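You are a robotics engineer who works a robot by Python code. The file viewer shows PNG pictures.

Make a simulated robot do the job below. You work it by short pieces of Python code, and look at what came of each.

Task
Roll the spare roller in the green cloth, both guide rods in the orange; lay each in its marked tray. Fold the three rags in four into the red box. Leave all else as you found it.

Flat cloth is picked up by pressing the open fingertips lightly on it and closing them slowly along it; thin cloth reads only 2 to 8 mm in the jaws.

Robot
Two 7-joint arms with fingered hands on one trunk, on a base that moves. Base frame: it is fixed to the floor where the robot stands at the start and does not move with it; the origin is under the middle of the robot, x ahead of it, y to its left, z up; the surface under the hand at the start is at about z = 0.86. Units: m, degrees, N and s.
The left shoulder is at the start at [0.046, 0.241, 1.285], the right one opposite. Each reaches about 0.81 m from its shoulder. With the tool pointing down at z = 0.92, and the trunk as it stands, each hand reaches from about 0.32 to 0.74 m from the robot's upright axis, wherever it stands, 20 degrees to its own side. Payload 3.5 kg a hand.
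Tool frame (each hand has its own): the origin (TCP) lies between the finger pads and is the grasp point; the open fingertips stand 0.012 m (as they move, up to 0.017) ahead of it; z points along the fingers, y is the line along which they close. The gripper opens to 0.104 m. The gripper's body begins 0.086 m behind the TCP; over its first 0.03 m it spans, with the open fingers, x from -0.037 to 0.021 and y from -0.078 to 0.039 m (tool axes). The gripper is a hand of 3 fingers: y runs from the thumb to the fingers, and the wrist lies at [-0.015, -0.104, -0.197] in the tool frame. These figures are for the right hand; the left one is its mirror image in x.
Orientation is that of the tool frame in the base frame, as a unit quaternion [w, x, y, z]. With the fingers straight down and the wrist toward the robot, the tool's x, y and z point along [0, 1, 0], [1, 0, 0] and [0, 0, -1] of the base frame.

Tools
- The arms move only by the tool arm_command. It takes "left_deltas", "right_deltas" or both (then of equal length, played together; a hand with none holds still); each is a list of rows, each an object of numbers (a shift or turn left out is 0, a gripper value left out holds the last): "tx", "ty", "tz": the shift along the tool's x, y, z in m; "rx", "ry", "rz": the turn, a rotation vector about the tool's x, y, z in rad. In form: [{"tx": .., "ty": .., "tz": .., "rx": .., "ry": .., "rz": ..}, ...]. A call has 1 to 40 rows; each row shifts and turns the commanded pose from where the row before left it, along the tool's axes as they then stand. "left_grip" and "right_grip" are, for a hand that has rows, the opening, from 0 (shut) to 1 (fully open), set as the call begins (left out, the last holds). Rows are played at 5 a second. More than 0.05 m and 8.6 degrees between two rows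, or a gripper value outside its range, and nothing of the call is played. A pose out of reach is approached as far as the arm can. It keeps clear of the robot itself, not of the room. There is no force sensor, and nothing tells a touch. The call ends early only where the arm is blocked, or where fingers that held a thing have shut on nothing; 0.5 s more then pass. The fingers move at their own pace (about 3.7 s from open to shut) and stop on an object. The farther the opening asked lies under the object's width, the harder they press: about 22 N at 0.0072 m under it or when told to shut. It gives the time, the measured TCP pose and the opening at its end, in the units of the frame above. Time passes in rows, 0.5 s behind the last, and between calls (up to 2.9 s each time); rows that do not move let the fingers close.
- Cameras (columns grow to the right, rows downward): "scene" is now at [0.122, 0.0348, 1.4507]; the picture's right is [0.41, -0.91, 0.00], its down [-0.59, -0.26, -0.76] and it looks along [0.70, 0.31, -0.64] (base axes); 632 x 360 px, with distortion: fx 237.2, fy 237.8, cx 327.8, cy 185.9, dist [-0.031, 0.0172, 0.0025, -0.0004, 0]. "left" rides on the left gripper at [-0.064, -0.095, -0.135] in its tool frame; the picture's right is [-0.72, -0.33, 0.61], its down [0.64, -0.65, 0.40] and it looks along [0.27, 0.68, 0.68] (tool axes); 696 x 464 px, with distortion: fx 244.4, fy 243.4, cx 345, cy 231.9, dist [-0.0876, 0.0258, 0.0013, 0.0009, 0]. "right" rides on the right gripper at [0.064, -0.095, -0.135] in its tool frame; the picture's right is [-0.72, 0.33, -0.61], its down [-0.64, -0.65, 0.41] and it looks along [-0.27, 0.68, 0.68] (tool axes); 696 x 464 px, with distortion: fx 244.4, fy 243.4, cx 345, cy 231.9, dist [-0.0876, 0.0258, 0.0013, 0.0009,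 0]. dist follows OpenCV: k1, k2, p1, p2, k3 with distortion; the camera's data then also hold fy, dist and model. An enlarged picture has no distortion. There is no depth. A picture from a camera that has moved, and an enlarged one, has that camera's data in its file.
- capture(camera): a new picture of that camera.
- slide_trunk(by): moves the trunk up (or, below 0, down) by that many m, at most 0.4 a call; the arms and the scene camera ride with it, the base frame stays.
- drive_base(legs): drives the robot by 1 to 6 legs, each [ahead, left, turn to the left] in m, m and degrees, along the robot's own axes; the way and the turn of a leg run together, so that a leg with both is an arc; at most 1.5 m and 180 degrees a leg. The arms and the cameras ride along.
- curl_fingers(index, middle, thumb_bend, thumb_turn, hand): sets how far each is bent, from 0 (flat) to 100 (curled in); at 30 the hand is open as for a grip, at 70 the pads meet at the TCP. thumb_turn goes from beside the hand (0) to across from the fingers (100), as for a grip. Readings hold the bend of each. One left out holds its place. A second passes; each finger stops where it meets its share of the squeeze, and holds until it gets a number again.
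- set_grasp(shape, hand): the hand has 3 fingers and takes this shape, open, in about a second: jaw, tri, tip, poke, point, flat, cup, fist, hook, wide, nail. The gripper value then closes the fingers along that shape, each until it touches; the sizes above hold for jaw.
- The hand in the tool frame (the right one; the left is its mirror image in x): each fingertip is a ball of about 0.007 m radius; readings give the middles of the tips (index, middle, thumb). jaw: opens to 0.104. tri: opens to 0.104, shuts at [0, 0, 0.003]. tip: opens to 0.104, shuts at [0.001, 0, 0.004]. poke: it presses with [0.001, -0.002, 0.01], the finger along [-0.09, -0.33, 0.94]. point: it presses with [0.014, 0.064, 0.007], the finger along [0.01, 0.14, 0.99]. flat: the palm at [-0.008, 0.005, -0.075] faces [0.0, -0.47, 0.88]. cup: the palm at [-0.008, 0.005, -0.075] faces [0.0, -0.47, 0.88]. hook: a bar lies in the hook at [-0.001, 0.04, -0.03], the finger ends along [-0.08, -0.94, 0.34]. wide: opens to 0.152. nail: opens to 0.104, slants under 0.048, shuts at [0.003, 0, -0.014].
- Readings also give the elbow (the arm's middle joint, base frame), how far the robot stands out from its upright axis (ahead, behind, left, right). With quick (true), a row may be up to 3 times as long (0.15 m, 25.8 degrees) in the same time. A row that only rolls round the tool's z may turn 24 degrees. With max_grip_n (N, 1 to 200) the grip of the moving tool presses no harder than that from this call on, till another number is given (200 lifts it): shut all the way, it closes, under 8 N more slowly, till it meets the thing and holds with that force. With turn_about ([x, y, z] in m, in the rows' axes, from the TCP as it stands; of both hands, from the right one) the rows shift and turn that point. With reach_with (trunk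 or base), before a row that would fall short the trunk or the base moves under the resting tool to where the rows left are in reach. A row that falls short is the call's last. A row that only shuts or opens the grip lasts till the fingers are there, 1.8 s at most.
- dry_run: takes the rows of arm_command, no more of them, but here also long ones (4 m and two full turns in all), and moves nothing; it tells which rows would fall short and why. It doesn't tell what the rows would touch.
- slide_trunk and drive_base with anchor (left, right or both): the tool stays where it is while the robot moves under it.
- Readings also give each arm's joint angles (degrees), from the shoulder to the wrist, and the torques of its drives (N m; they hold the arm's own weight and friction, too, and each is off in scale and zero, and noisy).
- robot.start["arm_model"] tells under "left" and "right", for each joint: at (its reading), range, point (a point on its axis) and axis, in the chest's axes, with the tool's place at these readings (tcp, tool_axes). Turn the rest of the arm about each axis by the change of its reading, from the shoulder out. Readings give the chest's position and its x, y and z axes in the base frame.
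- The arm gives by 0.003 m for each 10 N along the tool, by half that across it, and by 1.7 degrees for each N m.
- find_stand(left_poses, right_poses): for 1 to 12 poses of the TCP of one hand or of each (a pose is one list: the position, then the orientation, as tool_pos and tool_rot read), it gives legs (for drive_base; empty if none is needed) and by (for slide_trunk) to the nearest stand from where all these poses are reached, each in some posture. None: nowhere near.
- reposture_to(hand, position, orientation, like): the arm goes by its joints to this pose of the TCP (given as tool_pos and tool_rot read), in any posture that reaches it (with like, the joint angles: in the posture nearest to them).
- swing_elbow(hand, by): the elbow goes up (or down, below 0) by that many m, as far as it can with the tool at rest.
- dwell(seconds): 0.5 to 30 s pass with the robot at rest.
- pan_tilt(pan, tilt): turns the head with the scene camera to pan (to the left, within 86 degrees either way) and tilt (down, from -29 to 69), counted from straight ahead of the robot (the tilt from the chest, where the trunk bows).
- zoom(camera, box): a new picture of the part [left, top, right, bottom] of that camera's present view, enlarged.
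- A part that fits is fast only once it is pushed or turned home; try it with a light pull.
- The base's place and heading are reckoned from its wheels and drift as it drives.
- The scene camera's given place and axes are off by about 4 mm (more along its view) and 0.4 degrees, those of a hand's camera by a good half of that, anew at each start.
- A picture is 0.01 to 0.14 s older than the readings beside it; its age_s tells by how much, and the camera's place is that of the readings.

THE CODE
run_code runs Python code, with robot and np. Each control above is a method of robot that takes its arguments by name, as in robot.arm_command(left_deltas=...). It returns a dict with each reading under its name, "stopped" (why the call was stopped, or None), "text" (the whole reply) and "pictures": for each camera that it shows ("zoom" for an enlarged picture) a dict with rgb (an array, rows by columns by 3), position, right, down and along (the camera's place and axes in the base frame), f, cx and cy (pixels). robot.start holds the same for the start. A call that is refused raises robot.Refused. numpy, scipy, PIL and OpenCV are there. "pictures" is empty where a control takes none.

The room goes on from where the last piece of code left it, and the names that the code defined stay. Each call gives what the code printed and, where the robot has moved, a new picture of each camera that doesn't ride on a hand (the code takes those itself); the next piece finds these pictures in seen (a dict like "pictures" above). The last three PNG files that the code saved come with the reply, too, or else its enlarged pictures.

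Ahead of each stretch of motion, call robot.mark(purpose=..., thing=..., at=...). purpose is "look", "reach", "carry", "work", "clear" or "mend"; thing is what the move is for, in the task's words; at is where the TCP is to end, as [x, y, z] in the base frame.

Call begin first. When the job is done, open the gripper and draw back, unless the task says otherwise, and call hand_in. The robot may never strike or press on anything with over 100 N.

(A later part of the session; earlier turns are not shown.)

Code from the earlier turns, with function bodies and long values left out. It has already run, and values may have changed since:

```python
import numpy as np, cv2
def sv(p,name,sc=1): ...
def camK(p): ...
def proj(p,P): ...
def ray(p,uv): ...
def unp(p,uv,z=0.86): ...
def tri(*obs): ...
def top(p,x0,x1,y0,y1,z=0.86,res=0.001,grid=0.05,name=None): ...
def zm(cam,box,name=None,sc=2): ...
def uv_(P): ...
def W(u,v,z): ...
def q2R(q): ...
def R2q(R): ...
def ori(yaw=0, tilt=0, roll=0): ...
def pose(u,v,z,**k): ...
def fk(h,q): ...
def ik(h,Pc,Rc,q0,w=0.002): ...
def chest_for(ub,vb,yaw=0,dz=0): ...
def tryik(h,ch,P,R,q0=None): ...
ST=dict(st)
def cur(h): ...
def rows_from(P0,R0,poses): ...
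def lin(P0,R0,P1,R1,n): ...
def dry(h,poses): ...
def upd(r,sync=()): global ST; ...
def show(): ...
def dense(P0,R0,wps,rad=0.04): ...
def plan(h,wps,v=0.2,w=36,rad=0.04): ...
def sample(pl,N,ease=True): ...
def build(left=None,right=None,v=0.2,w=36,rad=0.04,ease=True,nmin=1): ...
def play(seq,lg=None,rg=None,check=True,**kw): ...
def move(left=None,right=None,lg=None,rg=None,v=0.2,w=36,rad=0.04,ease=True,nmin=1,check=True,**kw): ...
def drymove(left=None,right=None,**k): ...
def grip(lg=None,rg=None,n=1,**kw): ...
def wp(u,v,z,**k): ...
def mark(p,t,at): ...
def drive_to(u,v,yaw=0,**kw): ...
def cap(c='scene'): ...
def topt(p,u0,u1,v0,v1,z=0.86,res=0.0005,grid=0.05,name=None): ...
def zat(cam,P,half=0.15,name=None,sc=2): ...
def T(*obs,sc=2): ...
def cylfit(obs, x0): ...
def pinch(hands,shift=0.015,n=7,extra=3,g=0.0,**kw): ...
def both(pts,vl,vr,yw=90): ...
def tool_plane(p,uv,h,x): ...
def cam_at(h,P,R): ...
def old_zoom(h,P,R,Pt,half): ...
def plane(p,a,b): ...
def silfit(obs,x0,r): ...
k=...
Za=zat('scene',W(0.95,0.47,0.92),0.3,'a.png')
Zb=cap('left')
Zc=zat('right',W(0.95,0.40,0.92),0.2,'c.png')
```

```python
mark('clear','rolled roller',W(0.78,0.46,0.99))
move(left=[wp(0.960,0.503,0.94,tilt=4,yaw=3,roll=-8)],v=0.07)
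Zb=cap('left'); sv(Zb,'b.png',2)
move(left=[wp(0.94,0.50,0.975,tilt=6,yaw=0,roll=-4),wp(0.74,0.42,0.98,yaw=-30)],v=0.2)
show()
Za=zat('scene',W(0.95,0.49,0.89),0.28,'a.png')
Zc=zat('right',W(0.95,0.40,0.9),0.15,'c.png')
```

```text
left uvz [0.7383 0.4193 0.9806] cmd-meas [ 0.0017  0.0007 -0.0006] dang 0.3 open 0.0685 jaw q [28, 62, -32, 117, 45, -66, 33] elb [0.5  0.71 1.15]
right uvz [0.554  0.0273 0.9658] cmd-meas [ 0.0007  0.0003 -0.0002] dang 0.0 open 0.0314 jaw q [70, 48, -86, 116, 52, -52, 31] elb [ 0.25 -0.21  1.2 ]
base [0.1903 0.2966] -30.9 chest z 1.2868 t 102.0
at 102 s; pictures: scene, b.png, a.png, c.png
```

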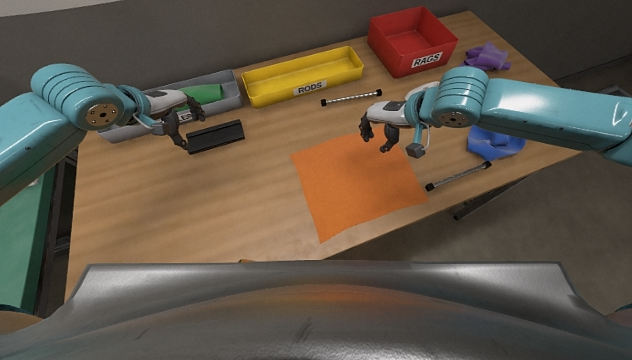

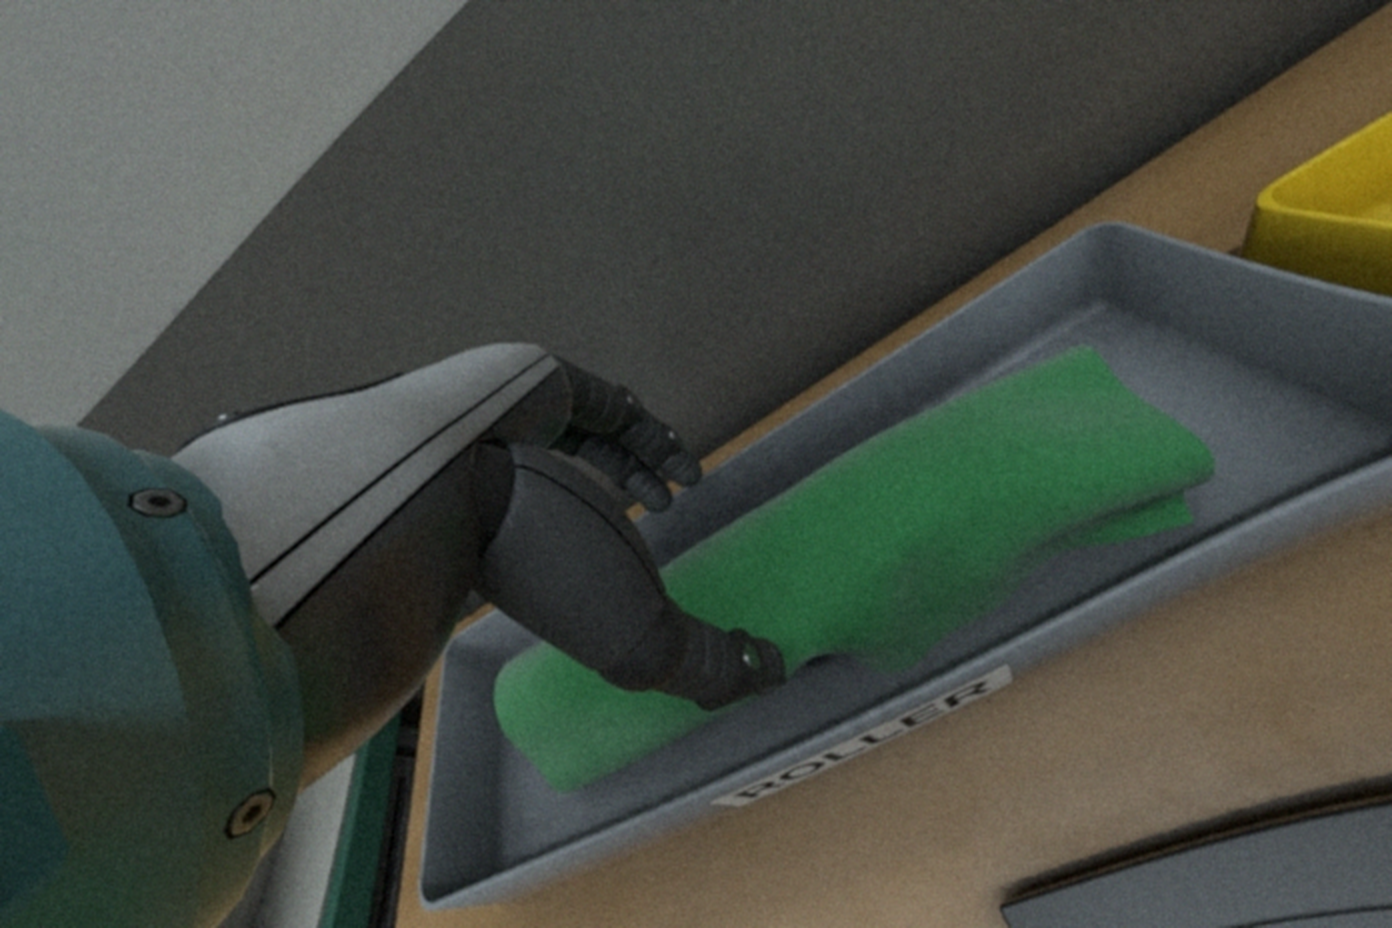

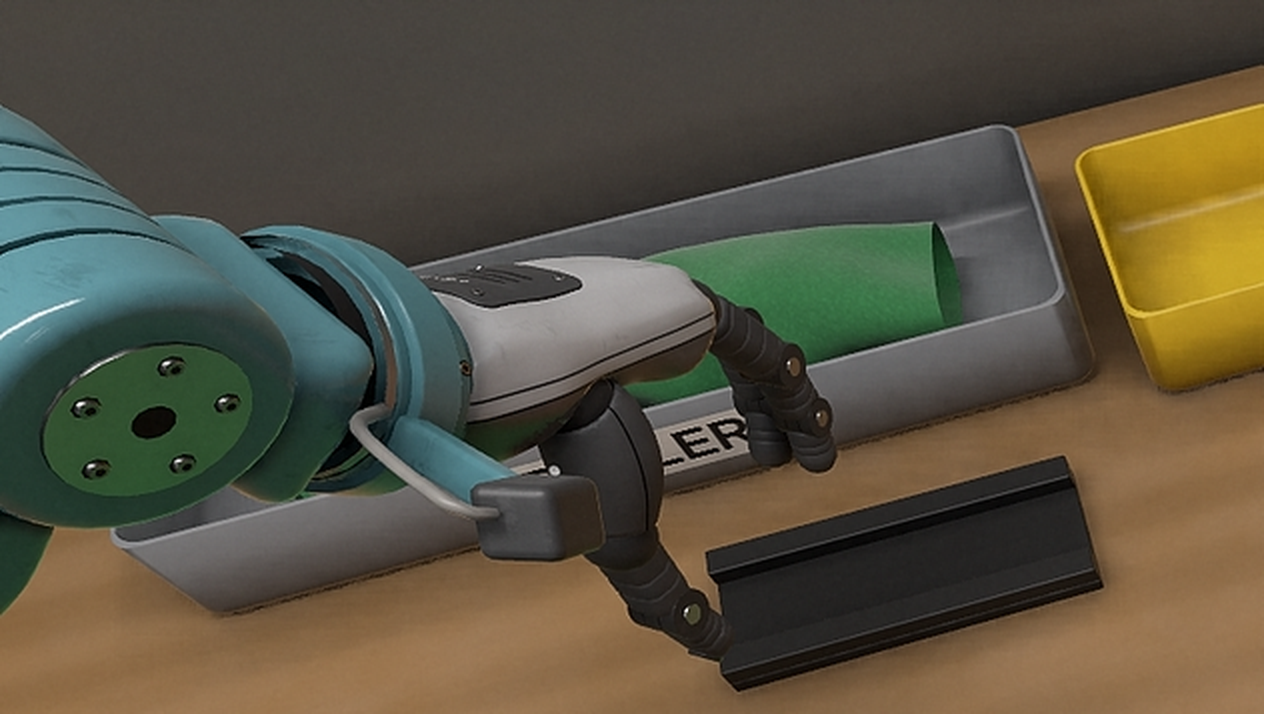

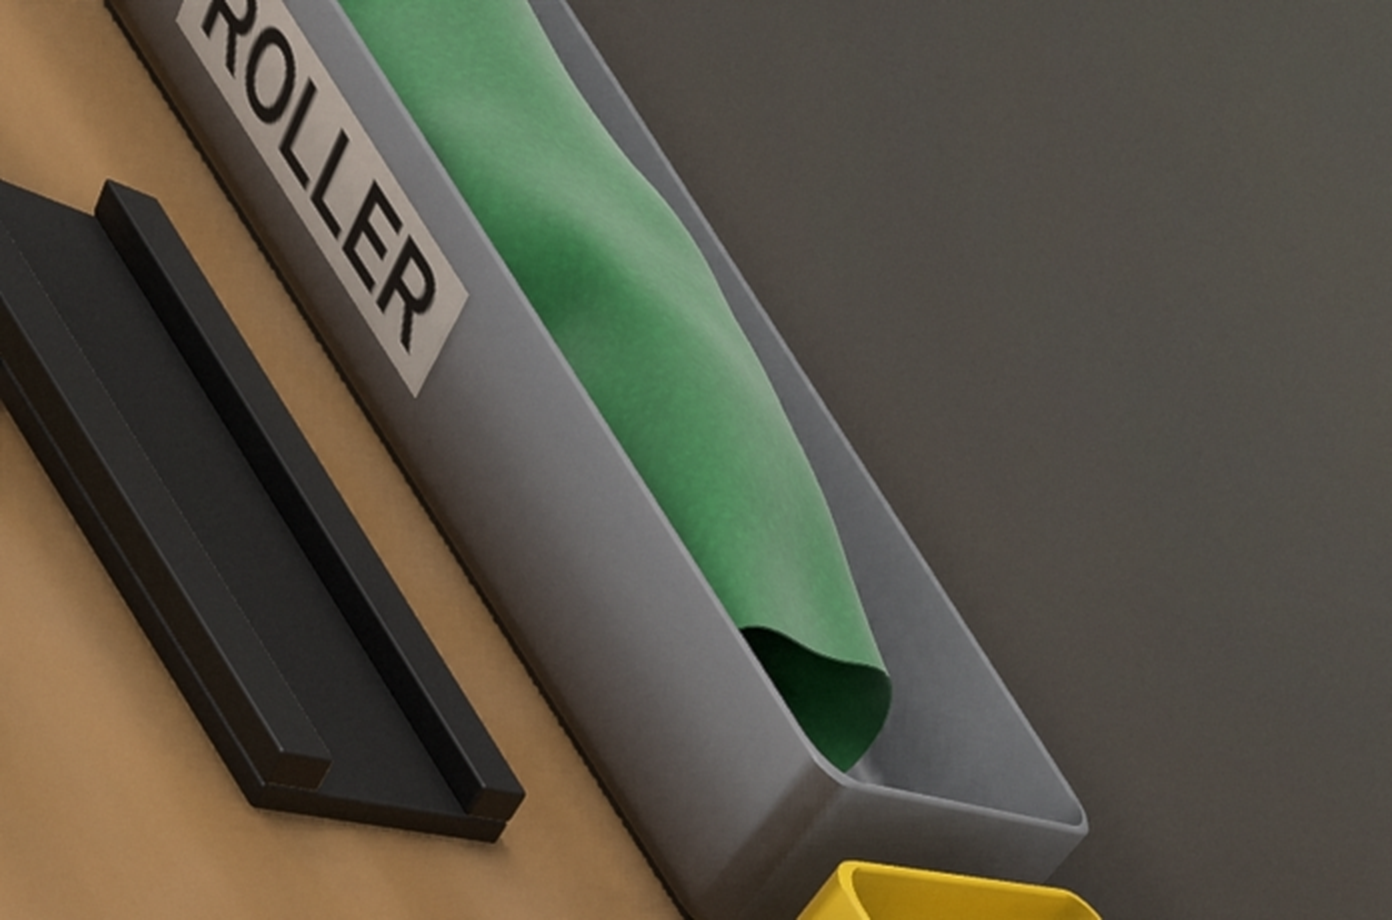

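```python
Zr=zat('scene',W(0.77,-0.02,0.868),0.16,'a.png')
topt(Zr,0.68,0.88,-0.2,0.15,z=0.8675,res=0.0004,name='t.png')
for ub,vb in [(0.12,0.05),(0.13,0.06)]:
    ch=chest_for(ub,vb,0,0); print('stand',ub,vb)
    for nm,h,P,R in [('rod1','right',W(.428,-.182,.872),ori()),('rod1up','right',W(.435,-.17,.90),ori()),('rod2','right',W(.78,-.03,.872),ori(tilt=4)),('farL','left',W(.69,.18,.875),ori(yaw=-90)),('farR','right',W(.69,-.03,.875),ori(yaw=90))]:
        print('  ',nm,*tryik(h,ch,P,R))
```

```text
stand 0.12 0.05
   rod1 [ 30.  65. -79. 137.  -1. -72.  85.] 0.0001 [ 0.24 -0.45  1.15]
   rod1up [ 33.  63. -77. 141.   4. -77.  83.] 0.0001 [ 0.25 -0.45  1.15]
   rod2 [ 62.   3. -67.  41.  23. -47.  50.] 0.0001 [ 0.43 -0.18  1.13]
   farL [ 61.   2. -13.  25.  50. -81. -93.] 0.0005 [0.43 0.3  1.14]
   farR [ 65.  -0. -34.  20.  68. -73. -89.] 0.0007 [ 0.44 -0.17  1.16]
stand 0.13 0.06
   rod1 [ 30.  68. -80. 138.  -3. -70.  87.] 0.0001 [ 0.24 -0.45  1.16]
   rod1up [ 33.  67. -78. 142.   3. -75.  85.] 0.0009 [ 0.25 -0.45  1.16]
   rod2 [ 60.   7. -67.  49.  22. -50.  52.] 0.0 [ 0.43 -0.19  1.13]
   farL [ 56.   3. -17.  35.  52. -83. -87.] 0.0003 [0.43 0.31 1.12]
   farR [ 59.   5. -38.  34.  70. -75. -82.] 0.0002 [ 0.44 -0.19  1.13]
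at 102 s; pictures: a.png, t.png
```

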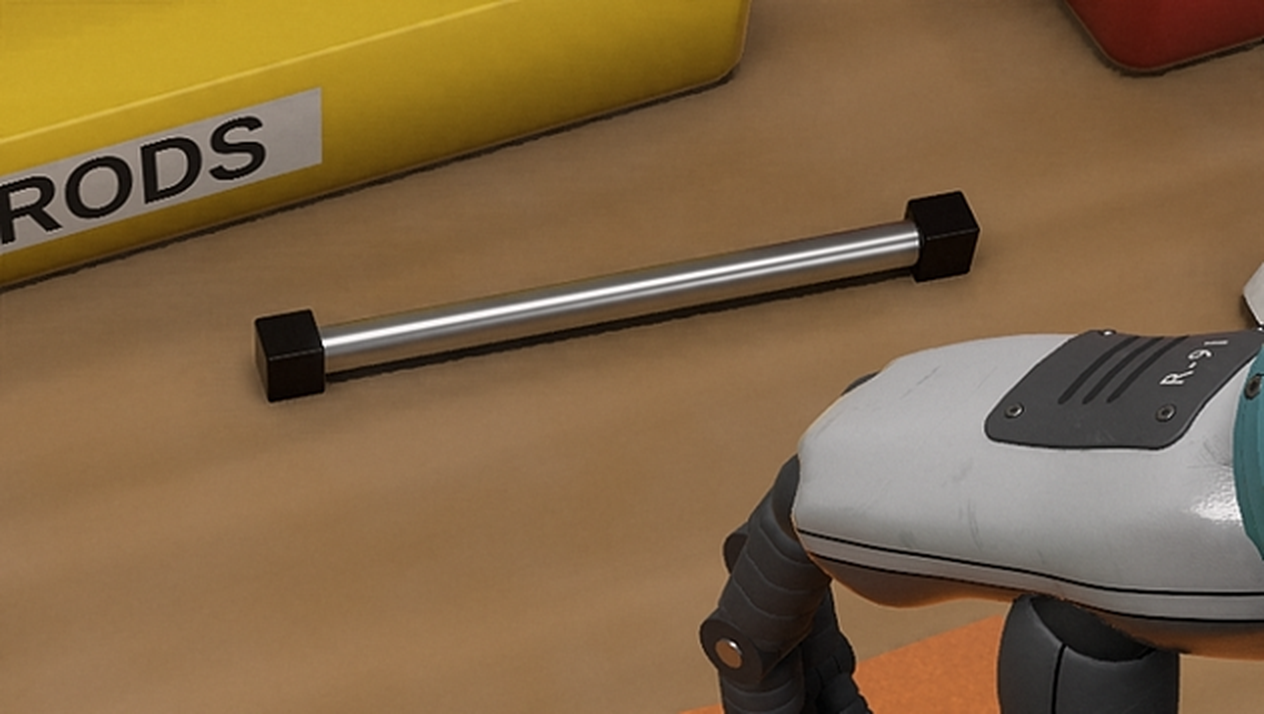

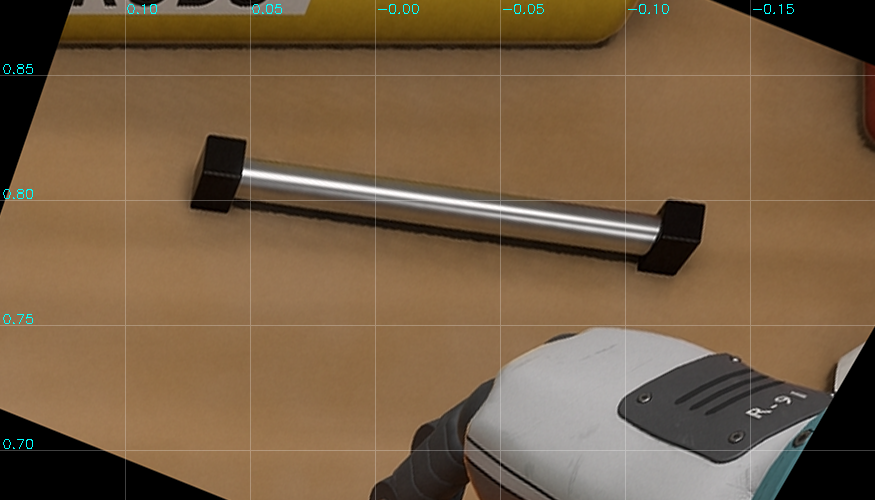

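```python
mark('reach','guide rod',W(0.575,-0.063,0.966))
drive_to(0.138,0.05,0)
show()
S=cap(); sv(S,'s.png',2.5)
Za=zat('scene',W(0.6,-0.05,0.86),0.42,'a.png')
topt(Za,0.36,0.9,-0.35,0.3,z=0.86,res=0.0006,name='t.png');
```

```text
left uvz [0.6002 0.3708 0.9808] cmd-meas [0. 0. 0.] dang 0.0 open 0.0685 jaw q [28, 62, -32, 117, 45, -66, 33] elb [0.26 0.55 1.15]
right uvz [ 0.5767 -0.062   0.9659] cmd-meas [0. 0. 0.] dang 0.0 open 0.0314 jaw q [70, 48, -86, 116, 52, -52, 31] elb [ 0.39 -0.39  1.2 ]
base [0.1359 0.0485] -8.6 chest z 1.2868 t 104.1
at 104 s; pictures: scene, s.png, a.png, t.png
```

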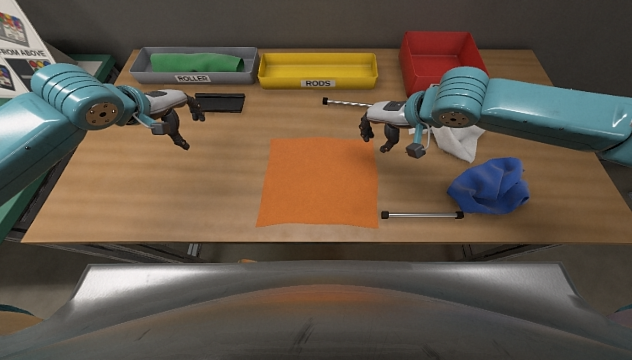

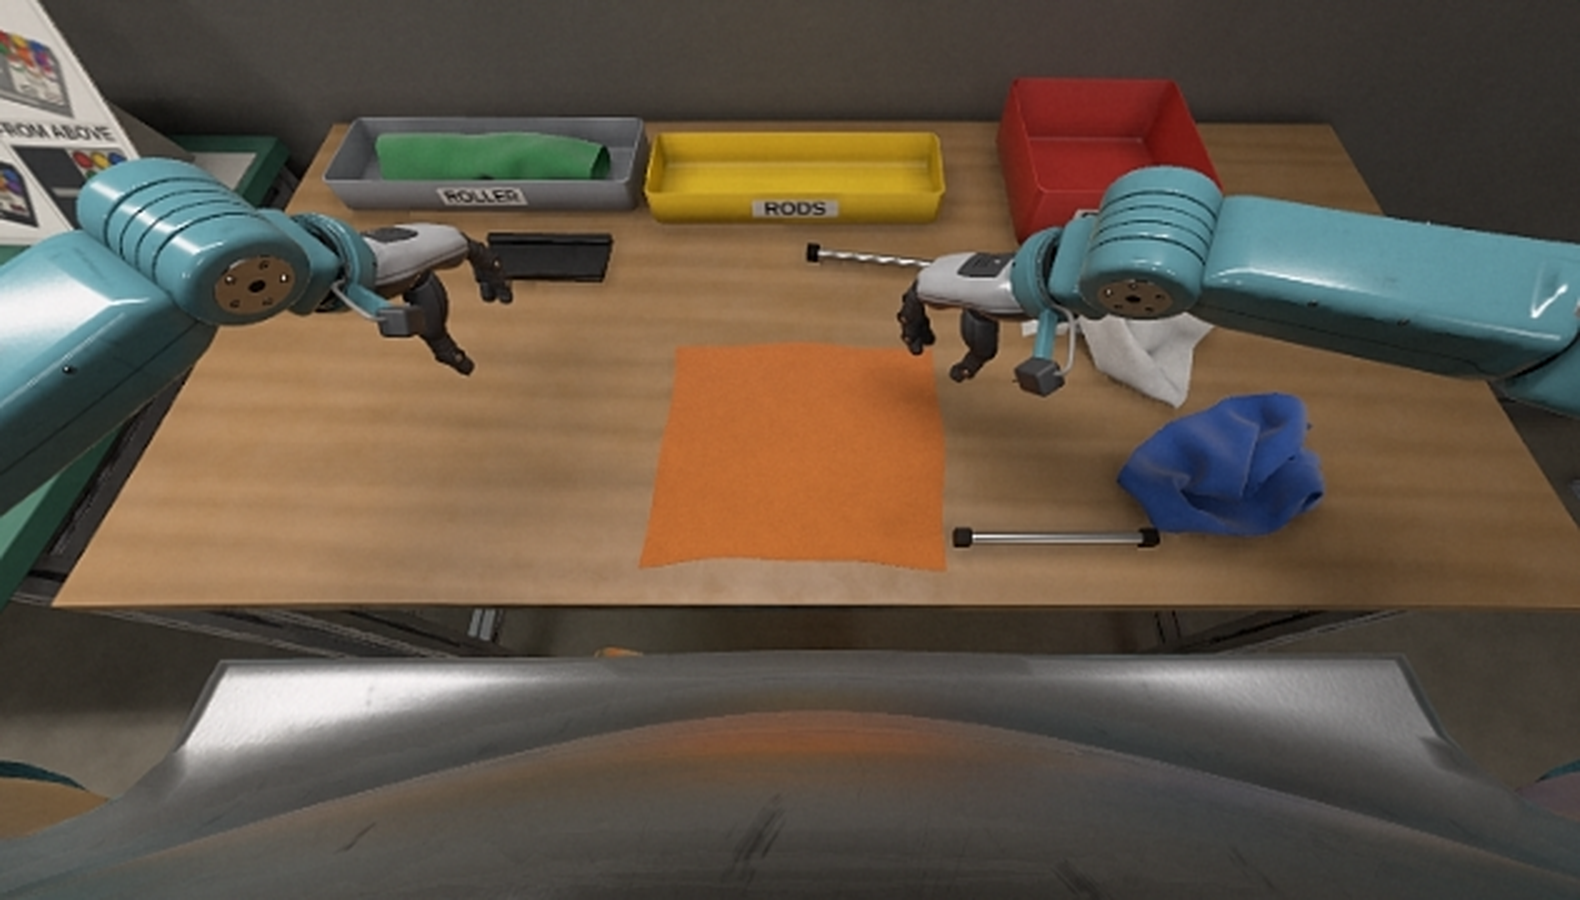

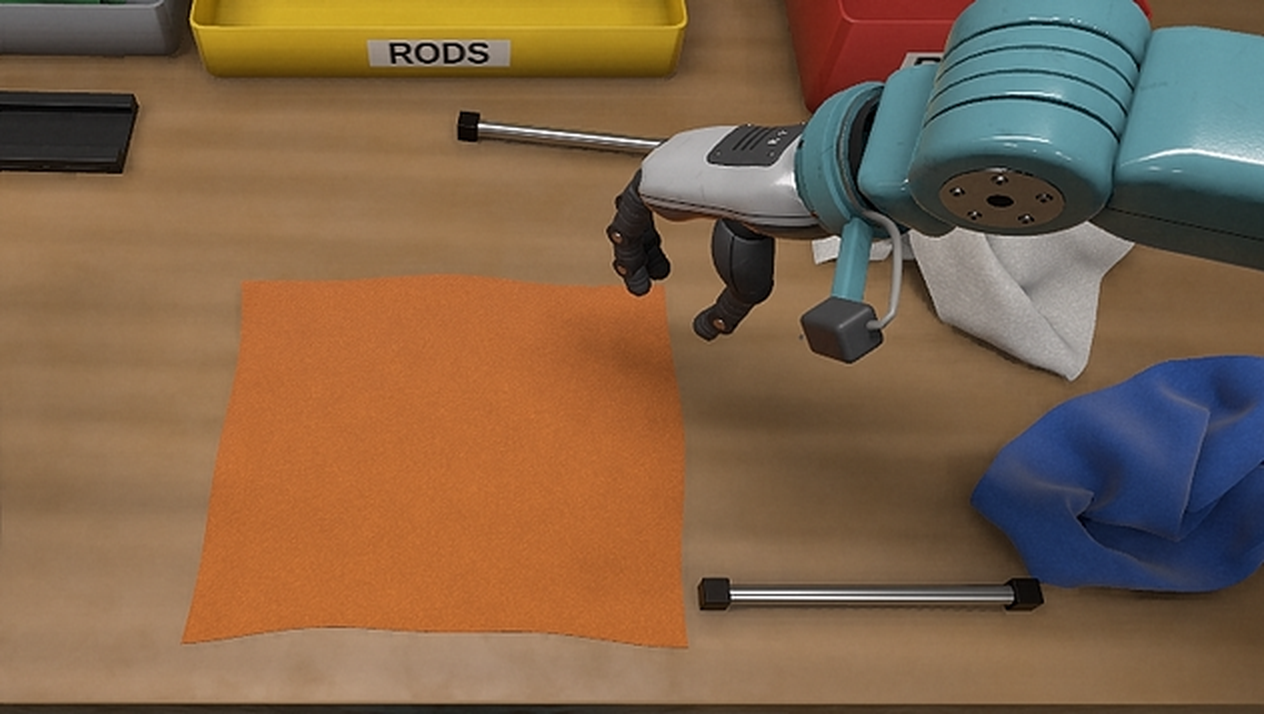

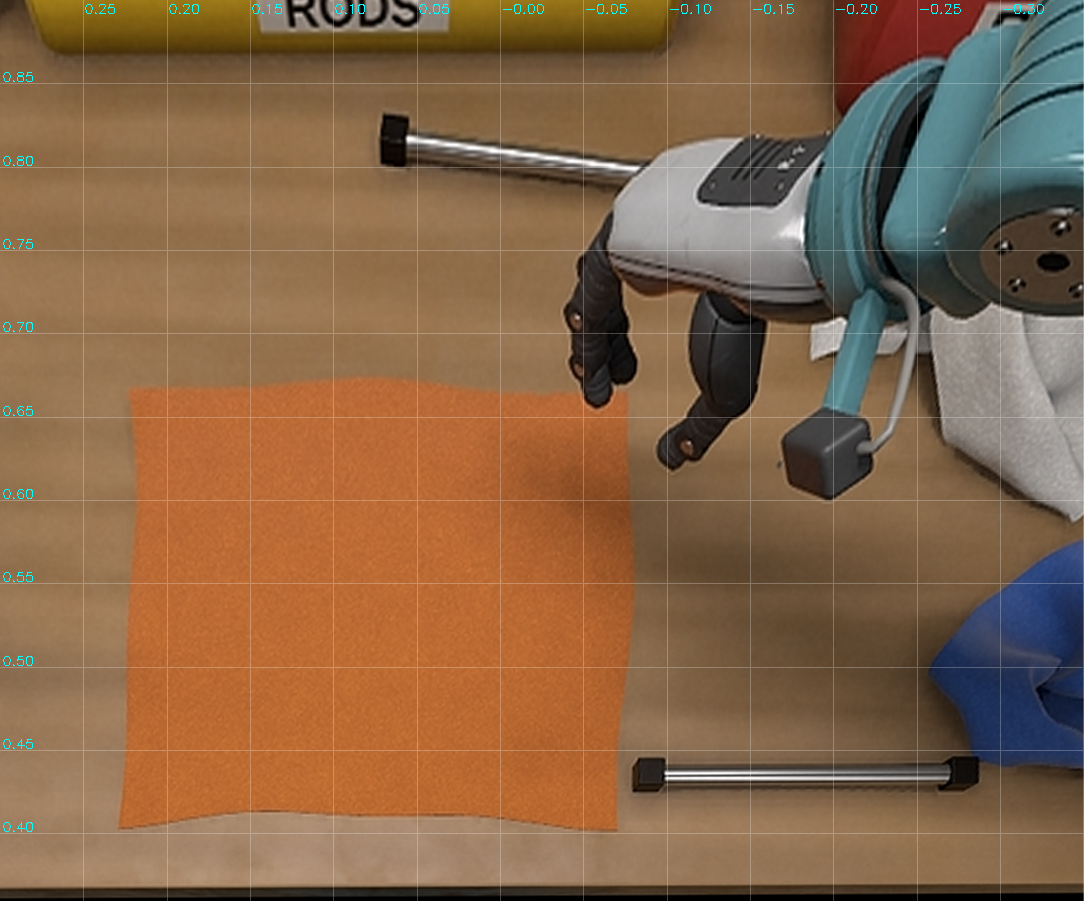

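```python
g=wp(0.796,-0.027,0.8715,tilt=5,yaw=-8)
print(drymove(right=[wp(0.79,-0.027,0.91,tilt=5,yaw=-8),g]))
mark('reach','guide rod',g)
move(right=[wp(0.78,-0.03,0.95,tilt=5,yaw=-4),wp(0.795,-0.027,0.90,tilt=5,yaw=-8)],left=[wp(0.62,0.29,0.96,yaw=-60)],lg=0.33,w=42)
show()
Zc=zat('right',W(0.796,-0.0,0.868),0.15,'c.png')
Za=zat('scene',W(0.796,-0.03,0.868),0.15,'a.png')
```

```text
every row is in reach
right fingertips at the last pose, as now bent (base frame): [[0.806, -0.152, 0.87], [0.801, -0.168, 0.869], [0.761, -0.144, 0.866]]
left uvz [0.6198 0.29   0.9603] cmd-meas [ 0.0002  0.     -0.0003] dang 0.4 open 0.0342 jaw q [43, 49, -41, 96, 79, -66, -32] elb [0.33 0.51 1.13]
right uvz [ 0.7949 -0.0263  0.9002] cmd-meas [ 0.0001 -0.0007 -0.0002] dang 0.3 open 0.0314 jaw q [68, 6, -79, 48, 26, -56, 66] elb [ 0.46 -0.19  1.16]
base [0.1359 0.0479] -8.6 chest z 1.2864 t 106.6
at 107 s; pictures: scene, c.png, a.png
```

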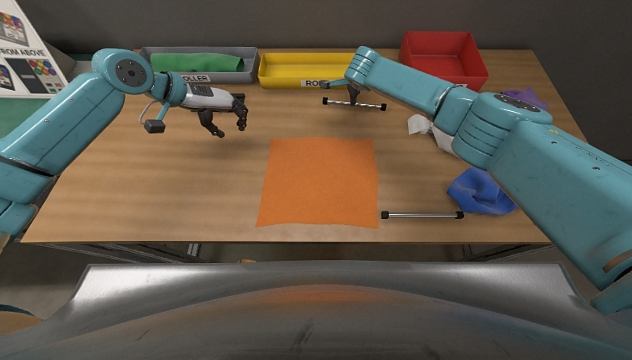

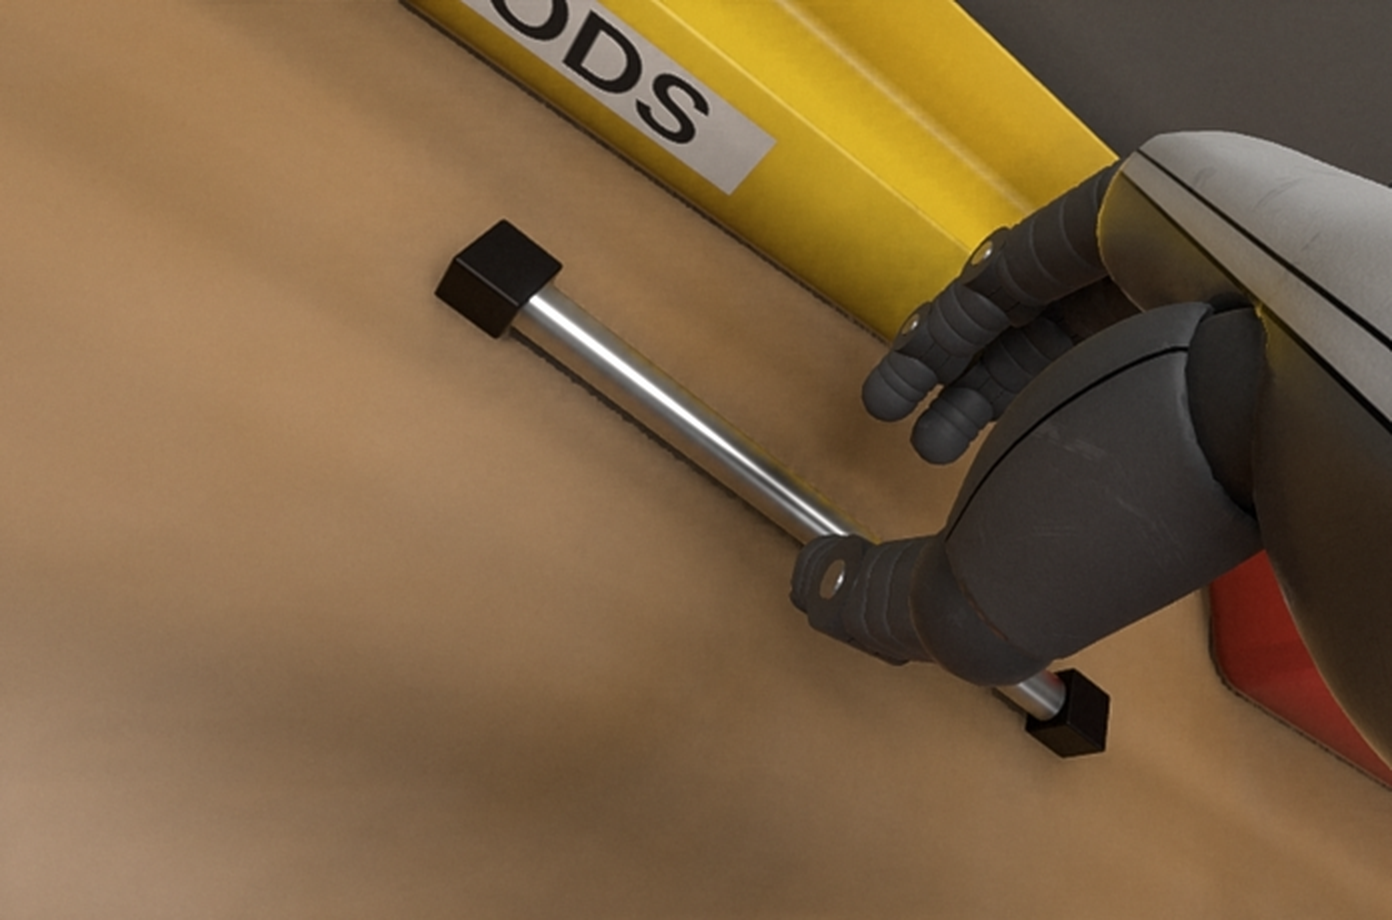

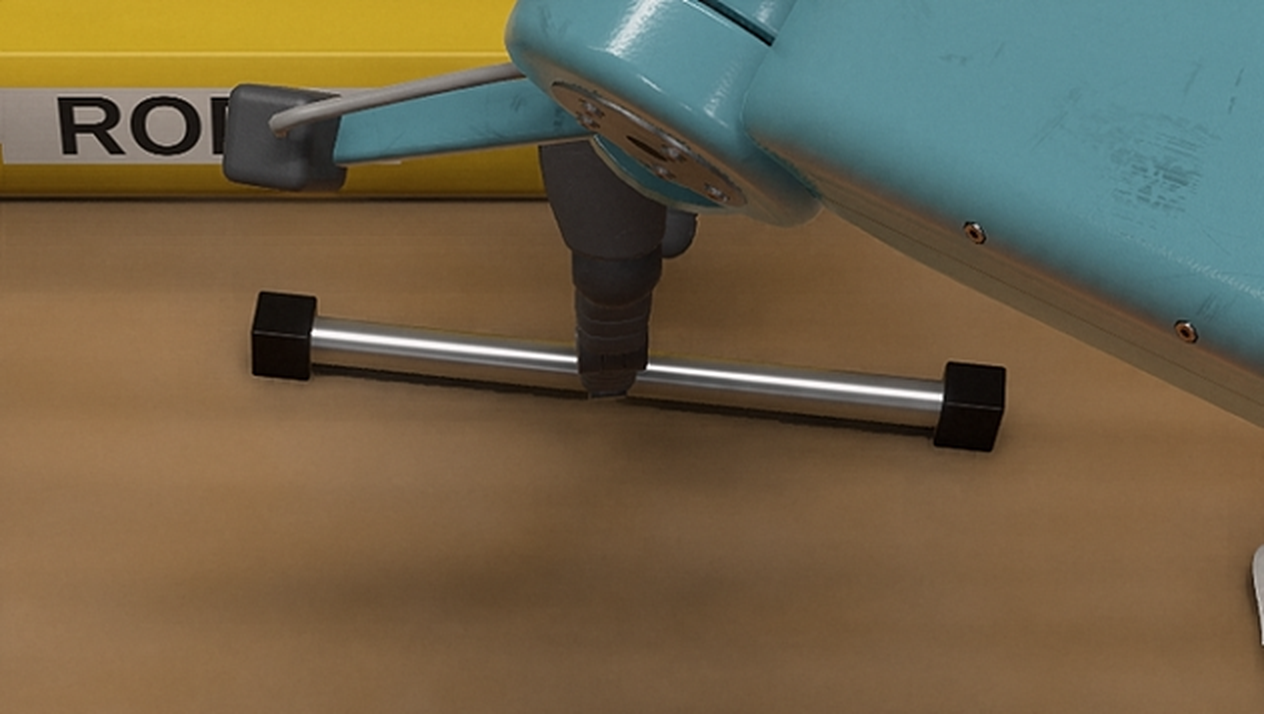

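```python
a=T((Za,(285,314)),(Zc,(509,262)))
b=T((Za,(945,405)),(Zc,(1068,712)))
T((Za,(252,375)),(Zc,(435,291))); T((Za,(994,451)),(Zc,(1064,757)))
print(uv_(unp(Zc,np.array([(435,291),(1064,757)])/2,0.86)),uv_(unp(Za,np.array([(252,375),(994,451)])/2,0.86)))
```

```text
[0.8052 0.0616 0.877 ] [0.0009, 0.0009]
[ 0.7739 -0.1094  0.8788] [0.001, 0.001]
[0.802  0.0707 0.8585] [0.0009, 0.0009]
[ 0.7699 -0.1242  0.8653] [0.0, 0.0]
[[ 0.8007  0.0694  0.86  ]
 [ 0.7722 -0.1302  0.86  ]] [[ 0.8007  0.0714  0.86  ]
 [ 0.7748 -0.126   0.86  ]]
at 107 s; pictures: none, as the robot has not moved
```

```python
g=wp(0.7945,-0.028,0.8712,tilt=2,yaw=-7.8)
mark('reach','guide rod',g)
move(right=[g],v=0.06)
grip(rg=0.0,n=6)
show(); print(ST['right_fingertips'])
mark('carry','guide rod',W(0.592,0.074,0.873))
move(right=[wp(0.792,-0.027,0.888,tilt=2,yaw=-7.8)],v=0.06)
show(); print(ST['right_fingertips'])
Zc=zat('right',W(0.796,-0.0,0.88),0.15,'c.png')
Za=zat('scene',W(0.796,-0.03,0.88),0.15,'a.png')
```

```text
left uvz [0.6197 0.2903 0.9602] cmd-meas [ 0.0003 -0.0003 -0.0002] dang 0.3 open 0.0342 jaw q [43, 49, -41, 96, 79, -66, -32] elb [0.33 0.51 1.13]
right uvz [ 0.7947 -0.0264  0.8724] cmd-meas [-0.0002 -0.0016 -0.0012] dang 0.4 open 0.0067 jaw q [66, 1, -78, 37, 29, -50, 61] elb [ 0.45 -0.17  1.15]
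base [0.1359 0.0479] -8.6 chest z 1.2864 t 110.6
[[0.0004, 0.0108, 0.0038], [-0.0107, 0.0109, 0.0027], [-0.0019, -0.0099, 0.0025]]
left uvz [0.62   0.2902 0.9601] cmd-meas [ 0.     -0.0002 -0.0001] dang 0.3 open 0.0342 jaw q [43, 49, -41, 96, 79, -66, -32] elb [0.33 0.51 1.13]
right uvz [ 0.7919 -0.0278  0.888 ] cmd-meas [0.0001 0.0008 0.    ] dang 0.2 open 0.0051 jaw q [67, 4, -77, 44, 29, -54, 62] elb [ 0.46 -0.18  1.15]
base [0.1359 0.0479] -8.6 chest z 1.2864 t 111.7
[[0.0051, 0.0103, 0.0034], [-0.0109, 0.0117, 0.0033], [-0.0021, -0.0089, 0.0026]]
at 112 s; pictures: scene, c.png, a.png
```

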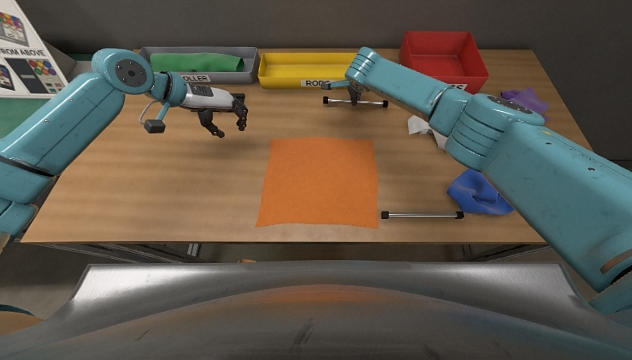

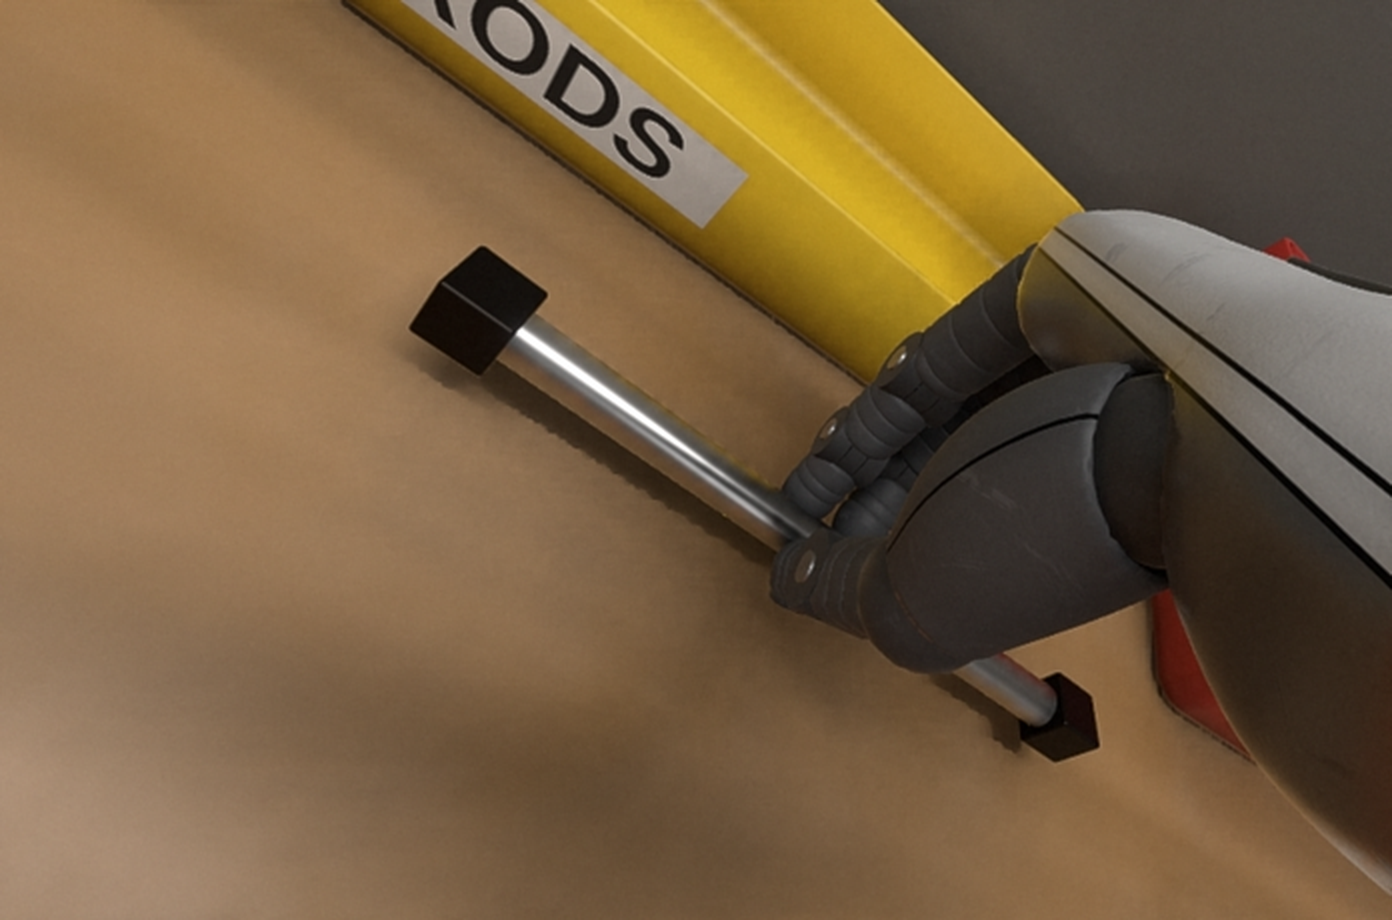

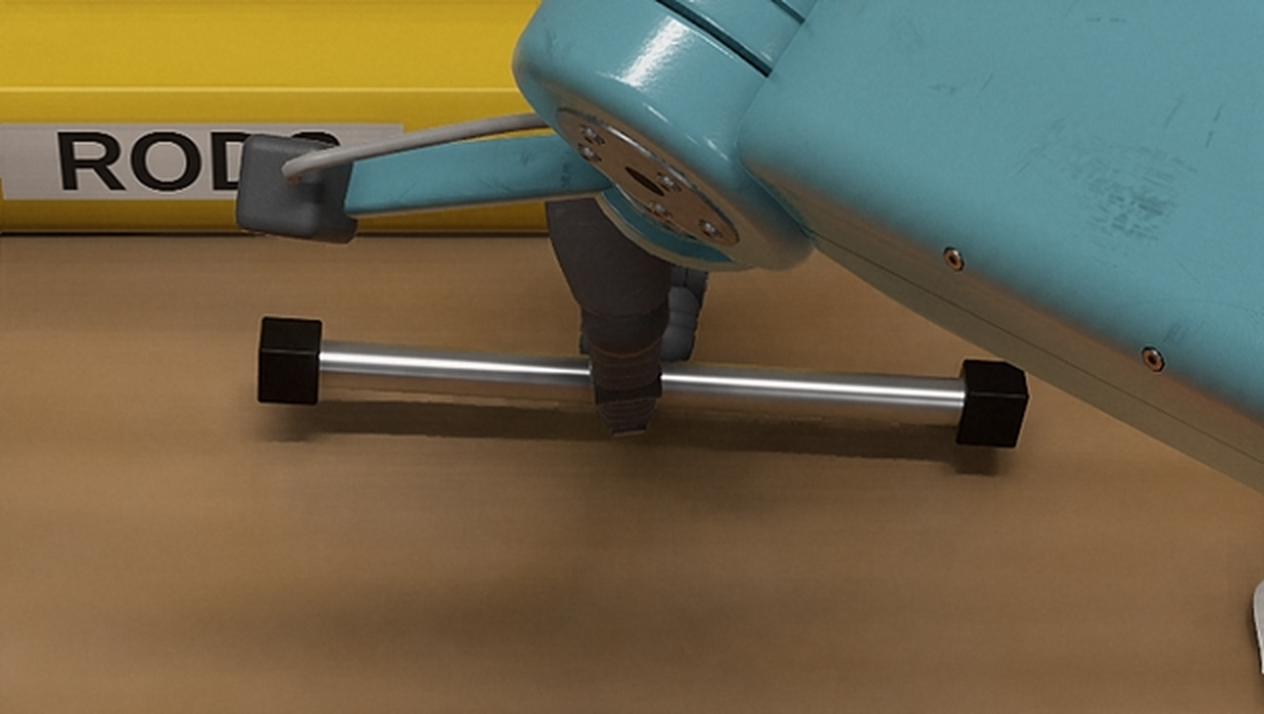

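```python
g=wp(0.594,0.076,0.8742,tilt=1,yaw=-3.5)
mark('carry','guide rod',g)
move(right=[wp(0.77,-0.015,0.91,tilt=2,yaw=-7),wp(0.60,0.074,0.905,tilt=1,yaw=-3.5),g],v=0.16,rad=0.02)
show()
mark('clear','guide rod',g)
grip(rg=0.28,n=3)
g1=wp(0.433,-0.179,0.8712,tilt=0,yaw=0)
k=dict(right=[wp(0.592,0.074,0.905,yaw=-3),wp(0.46,-0.15,0.902),wp(0.433,-0.179,0.892)])
print(drymove(right=k['right']+[g1]))
mark('reach','guide rod',g1)
move(**k,v=0.2,rad=0.015)
show()
Zc=zat('right',W(0.433,-0.15,0.868),0.15,'c.png')
Za=zat('scene',W(0.53,-0.03,0.868),0.33,'a.png')
```

```text
STOPPED: stopped in row 5 (right hand): the held thing left the tool; the commanded pose is now the measured one
time_s: 112.9
left_tool_pos: [0.6577, 0.1896, 0.9601]
left_tool_rot: [0.0, 0.983, 0.182, 0.003]
left_opening: 0.0342
left_shape: jaw
left_bend: [57.0, 56.0, 57.0, 100.0]
left_fingertips: [[-0.0063, 0.0237, 0.0045], [0.0113, 0.0241, 0.0034], [0.0005, -0.0252, 0.0032]]
left_joint angles: [43.0, 49.1, -41.4, 96.0, 78.6, -65.5, -32.4]
left_joint torques: [9.51, 4.7, 4.24, 2.55, 0.36, 0.43, 0.07]
left_elbow: [0.403, 0.45, 1.134]
right_tool_pos: [0.6944, -0.0882, 0.9077]
right_tool_rot: [0.01, 0.791, 0.611, 0.009]
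right_opening: 0.0
right_shape: jaw
right_bend: [71.0, 70.0, 72.0, 100.0]
right_finger
Traceback (most recent call last):
  File "code59", line 4, in <module>
    move(right=[wp(0.77,-0.015,0.91,tilt=2,yaw=-7),wp(0.60,0.074,0.905,tilt=1,yaw=-3.5),g],v=0.16,rad=0.02)
    ~~~~^^^^^^^^^^^^^^^^^^^^^^^^^^^^^^^^^^^^^^^^^^^^^^^^^^^^^^^^^^^^^^^^^^^^^^^^^^^^^^^^^^^^^^^^^^^^^^^^^^^
  File "code10", line 64, in move
    return play(build(left,right,v,w,rad,ease,nmin),lg,rg,check,**kw)
  File "code10", line 61, in play
    raise RuntimeError('stopped')
RuntimeError: stopped
at 113 s; pictures: scene
```

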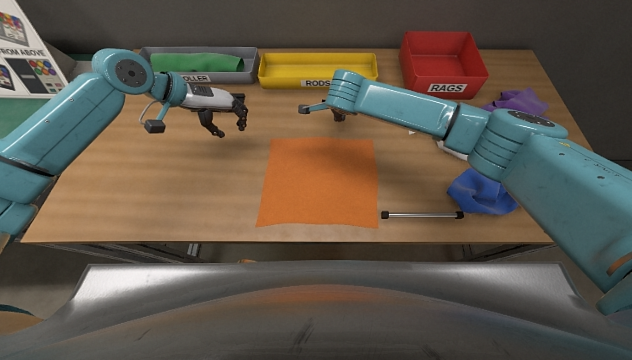

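```python
show(); print(ST['right_fingertips'])
Zc=cap('right'); sv(Zc,'c.png',2)
Zb=cap('left'); sv(Zb,'b.png',2)
Za=zat('scene',W(0.78,-0.03,0.868),0.33,'a.png')
```

```text
left uvz [0.6199 0.2902 0.9601] cmd-meas [ 0.0001 -0.0002 -0.0001] dang 0.3 open 0.0342 jaw q [43, 49, -41, 96, 79, -66, -32] elb [0.33 0.51 1.13]
right uvz [0.6996 0.0215 0.9077] cmd-meas [0. 0. 0.] dang 0.0 open 0.0 jaw q [64, 12, -81, 77, 23, -74, 76] elb [ 0.45 -0.22  1.14]
base [0.1359 0.0479] -8.6 chest z 1.2865 t 112.9
[[0.0067, 0.0025, 0.0029], [-0.0119, 0.006, 0.0042], [-0.0027, 0.0005, -0.0001]]
at 113 s; pictures: c.png, b.png, a.png
```

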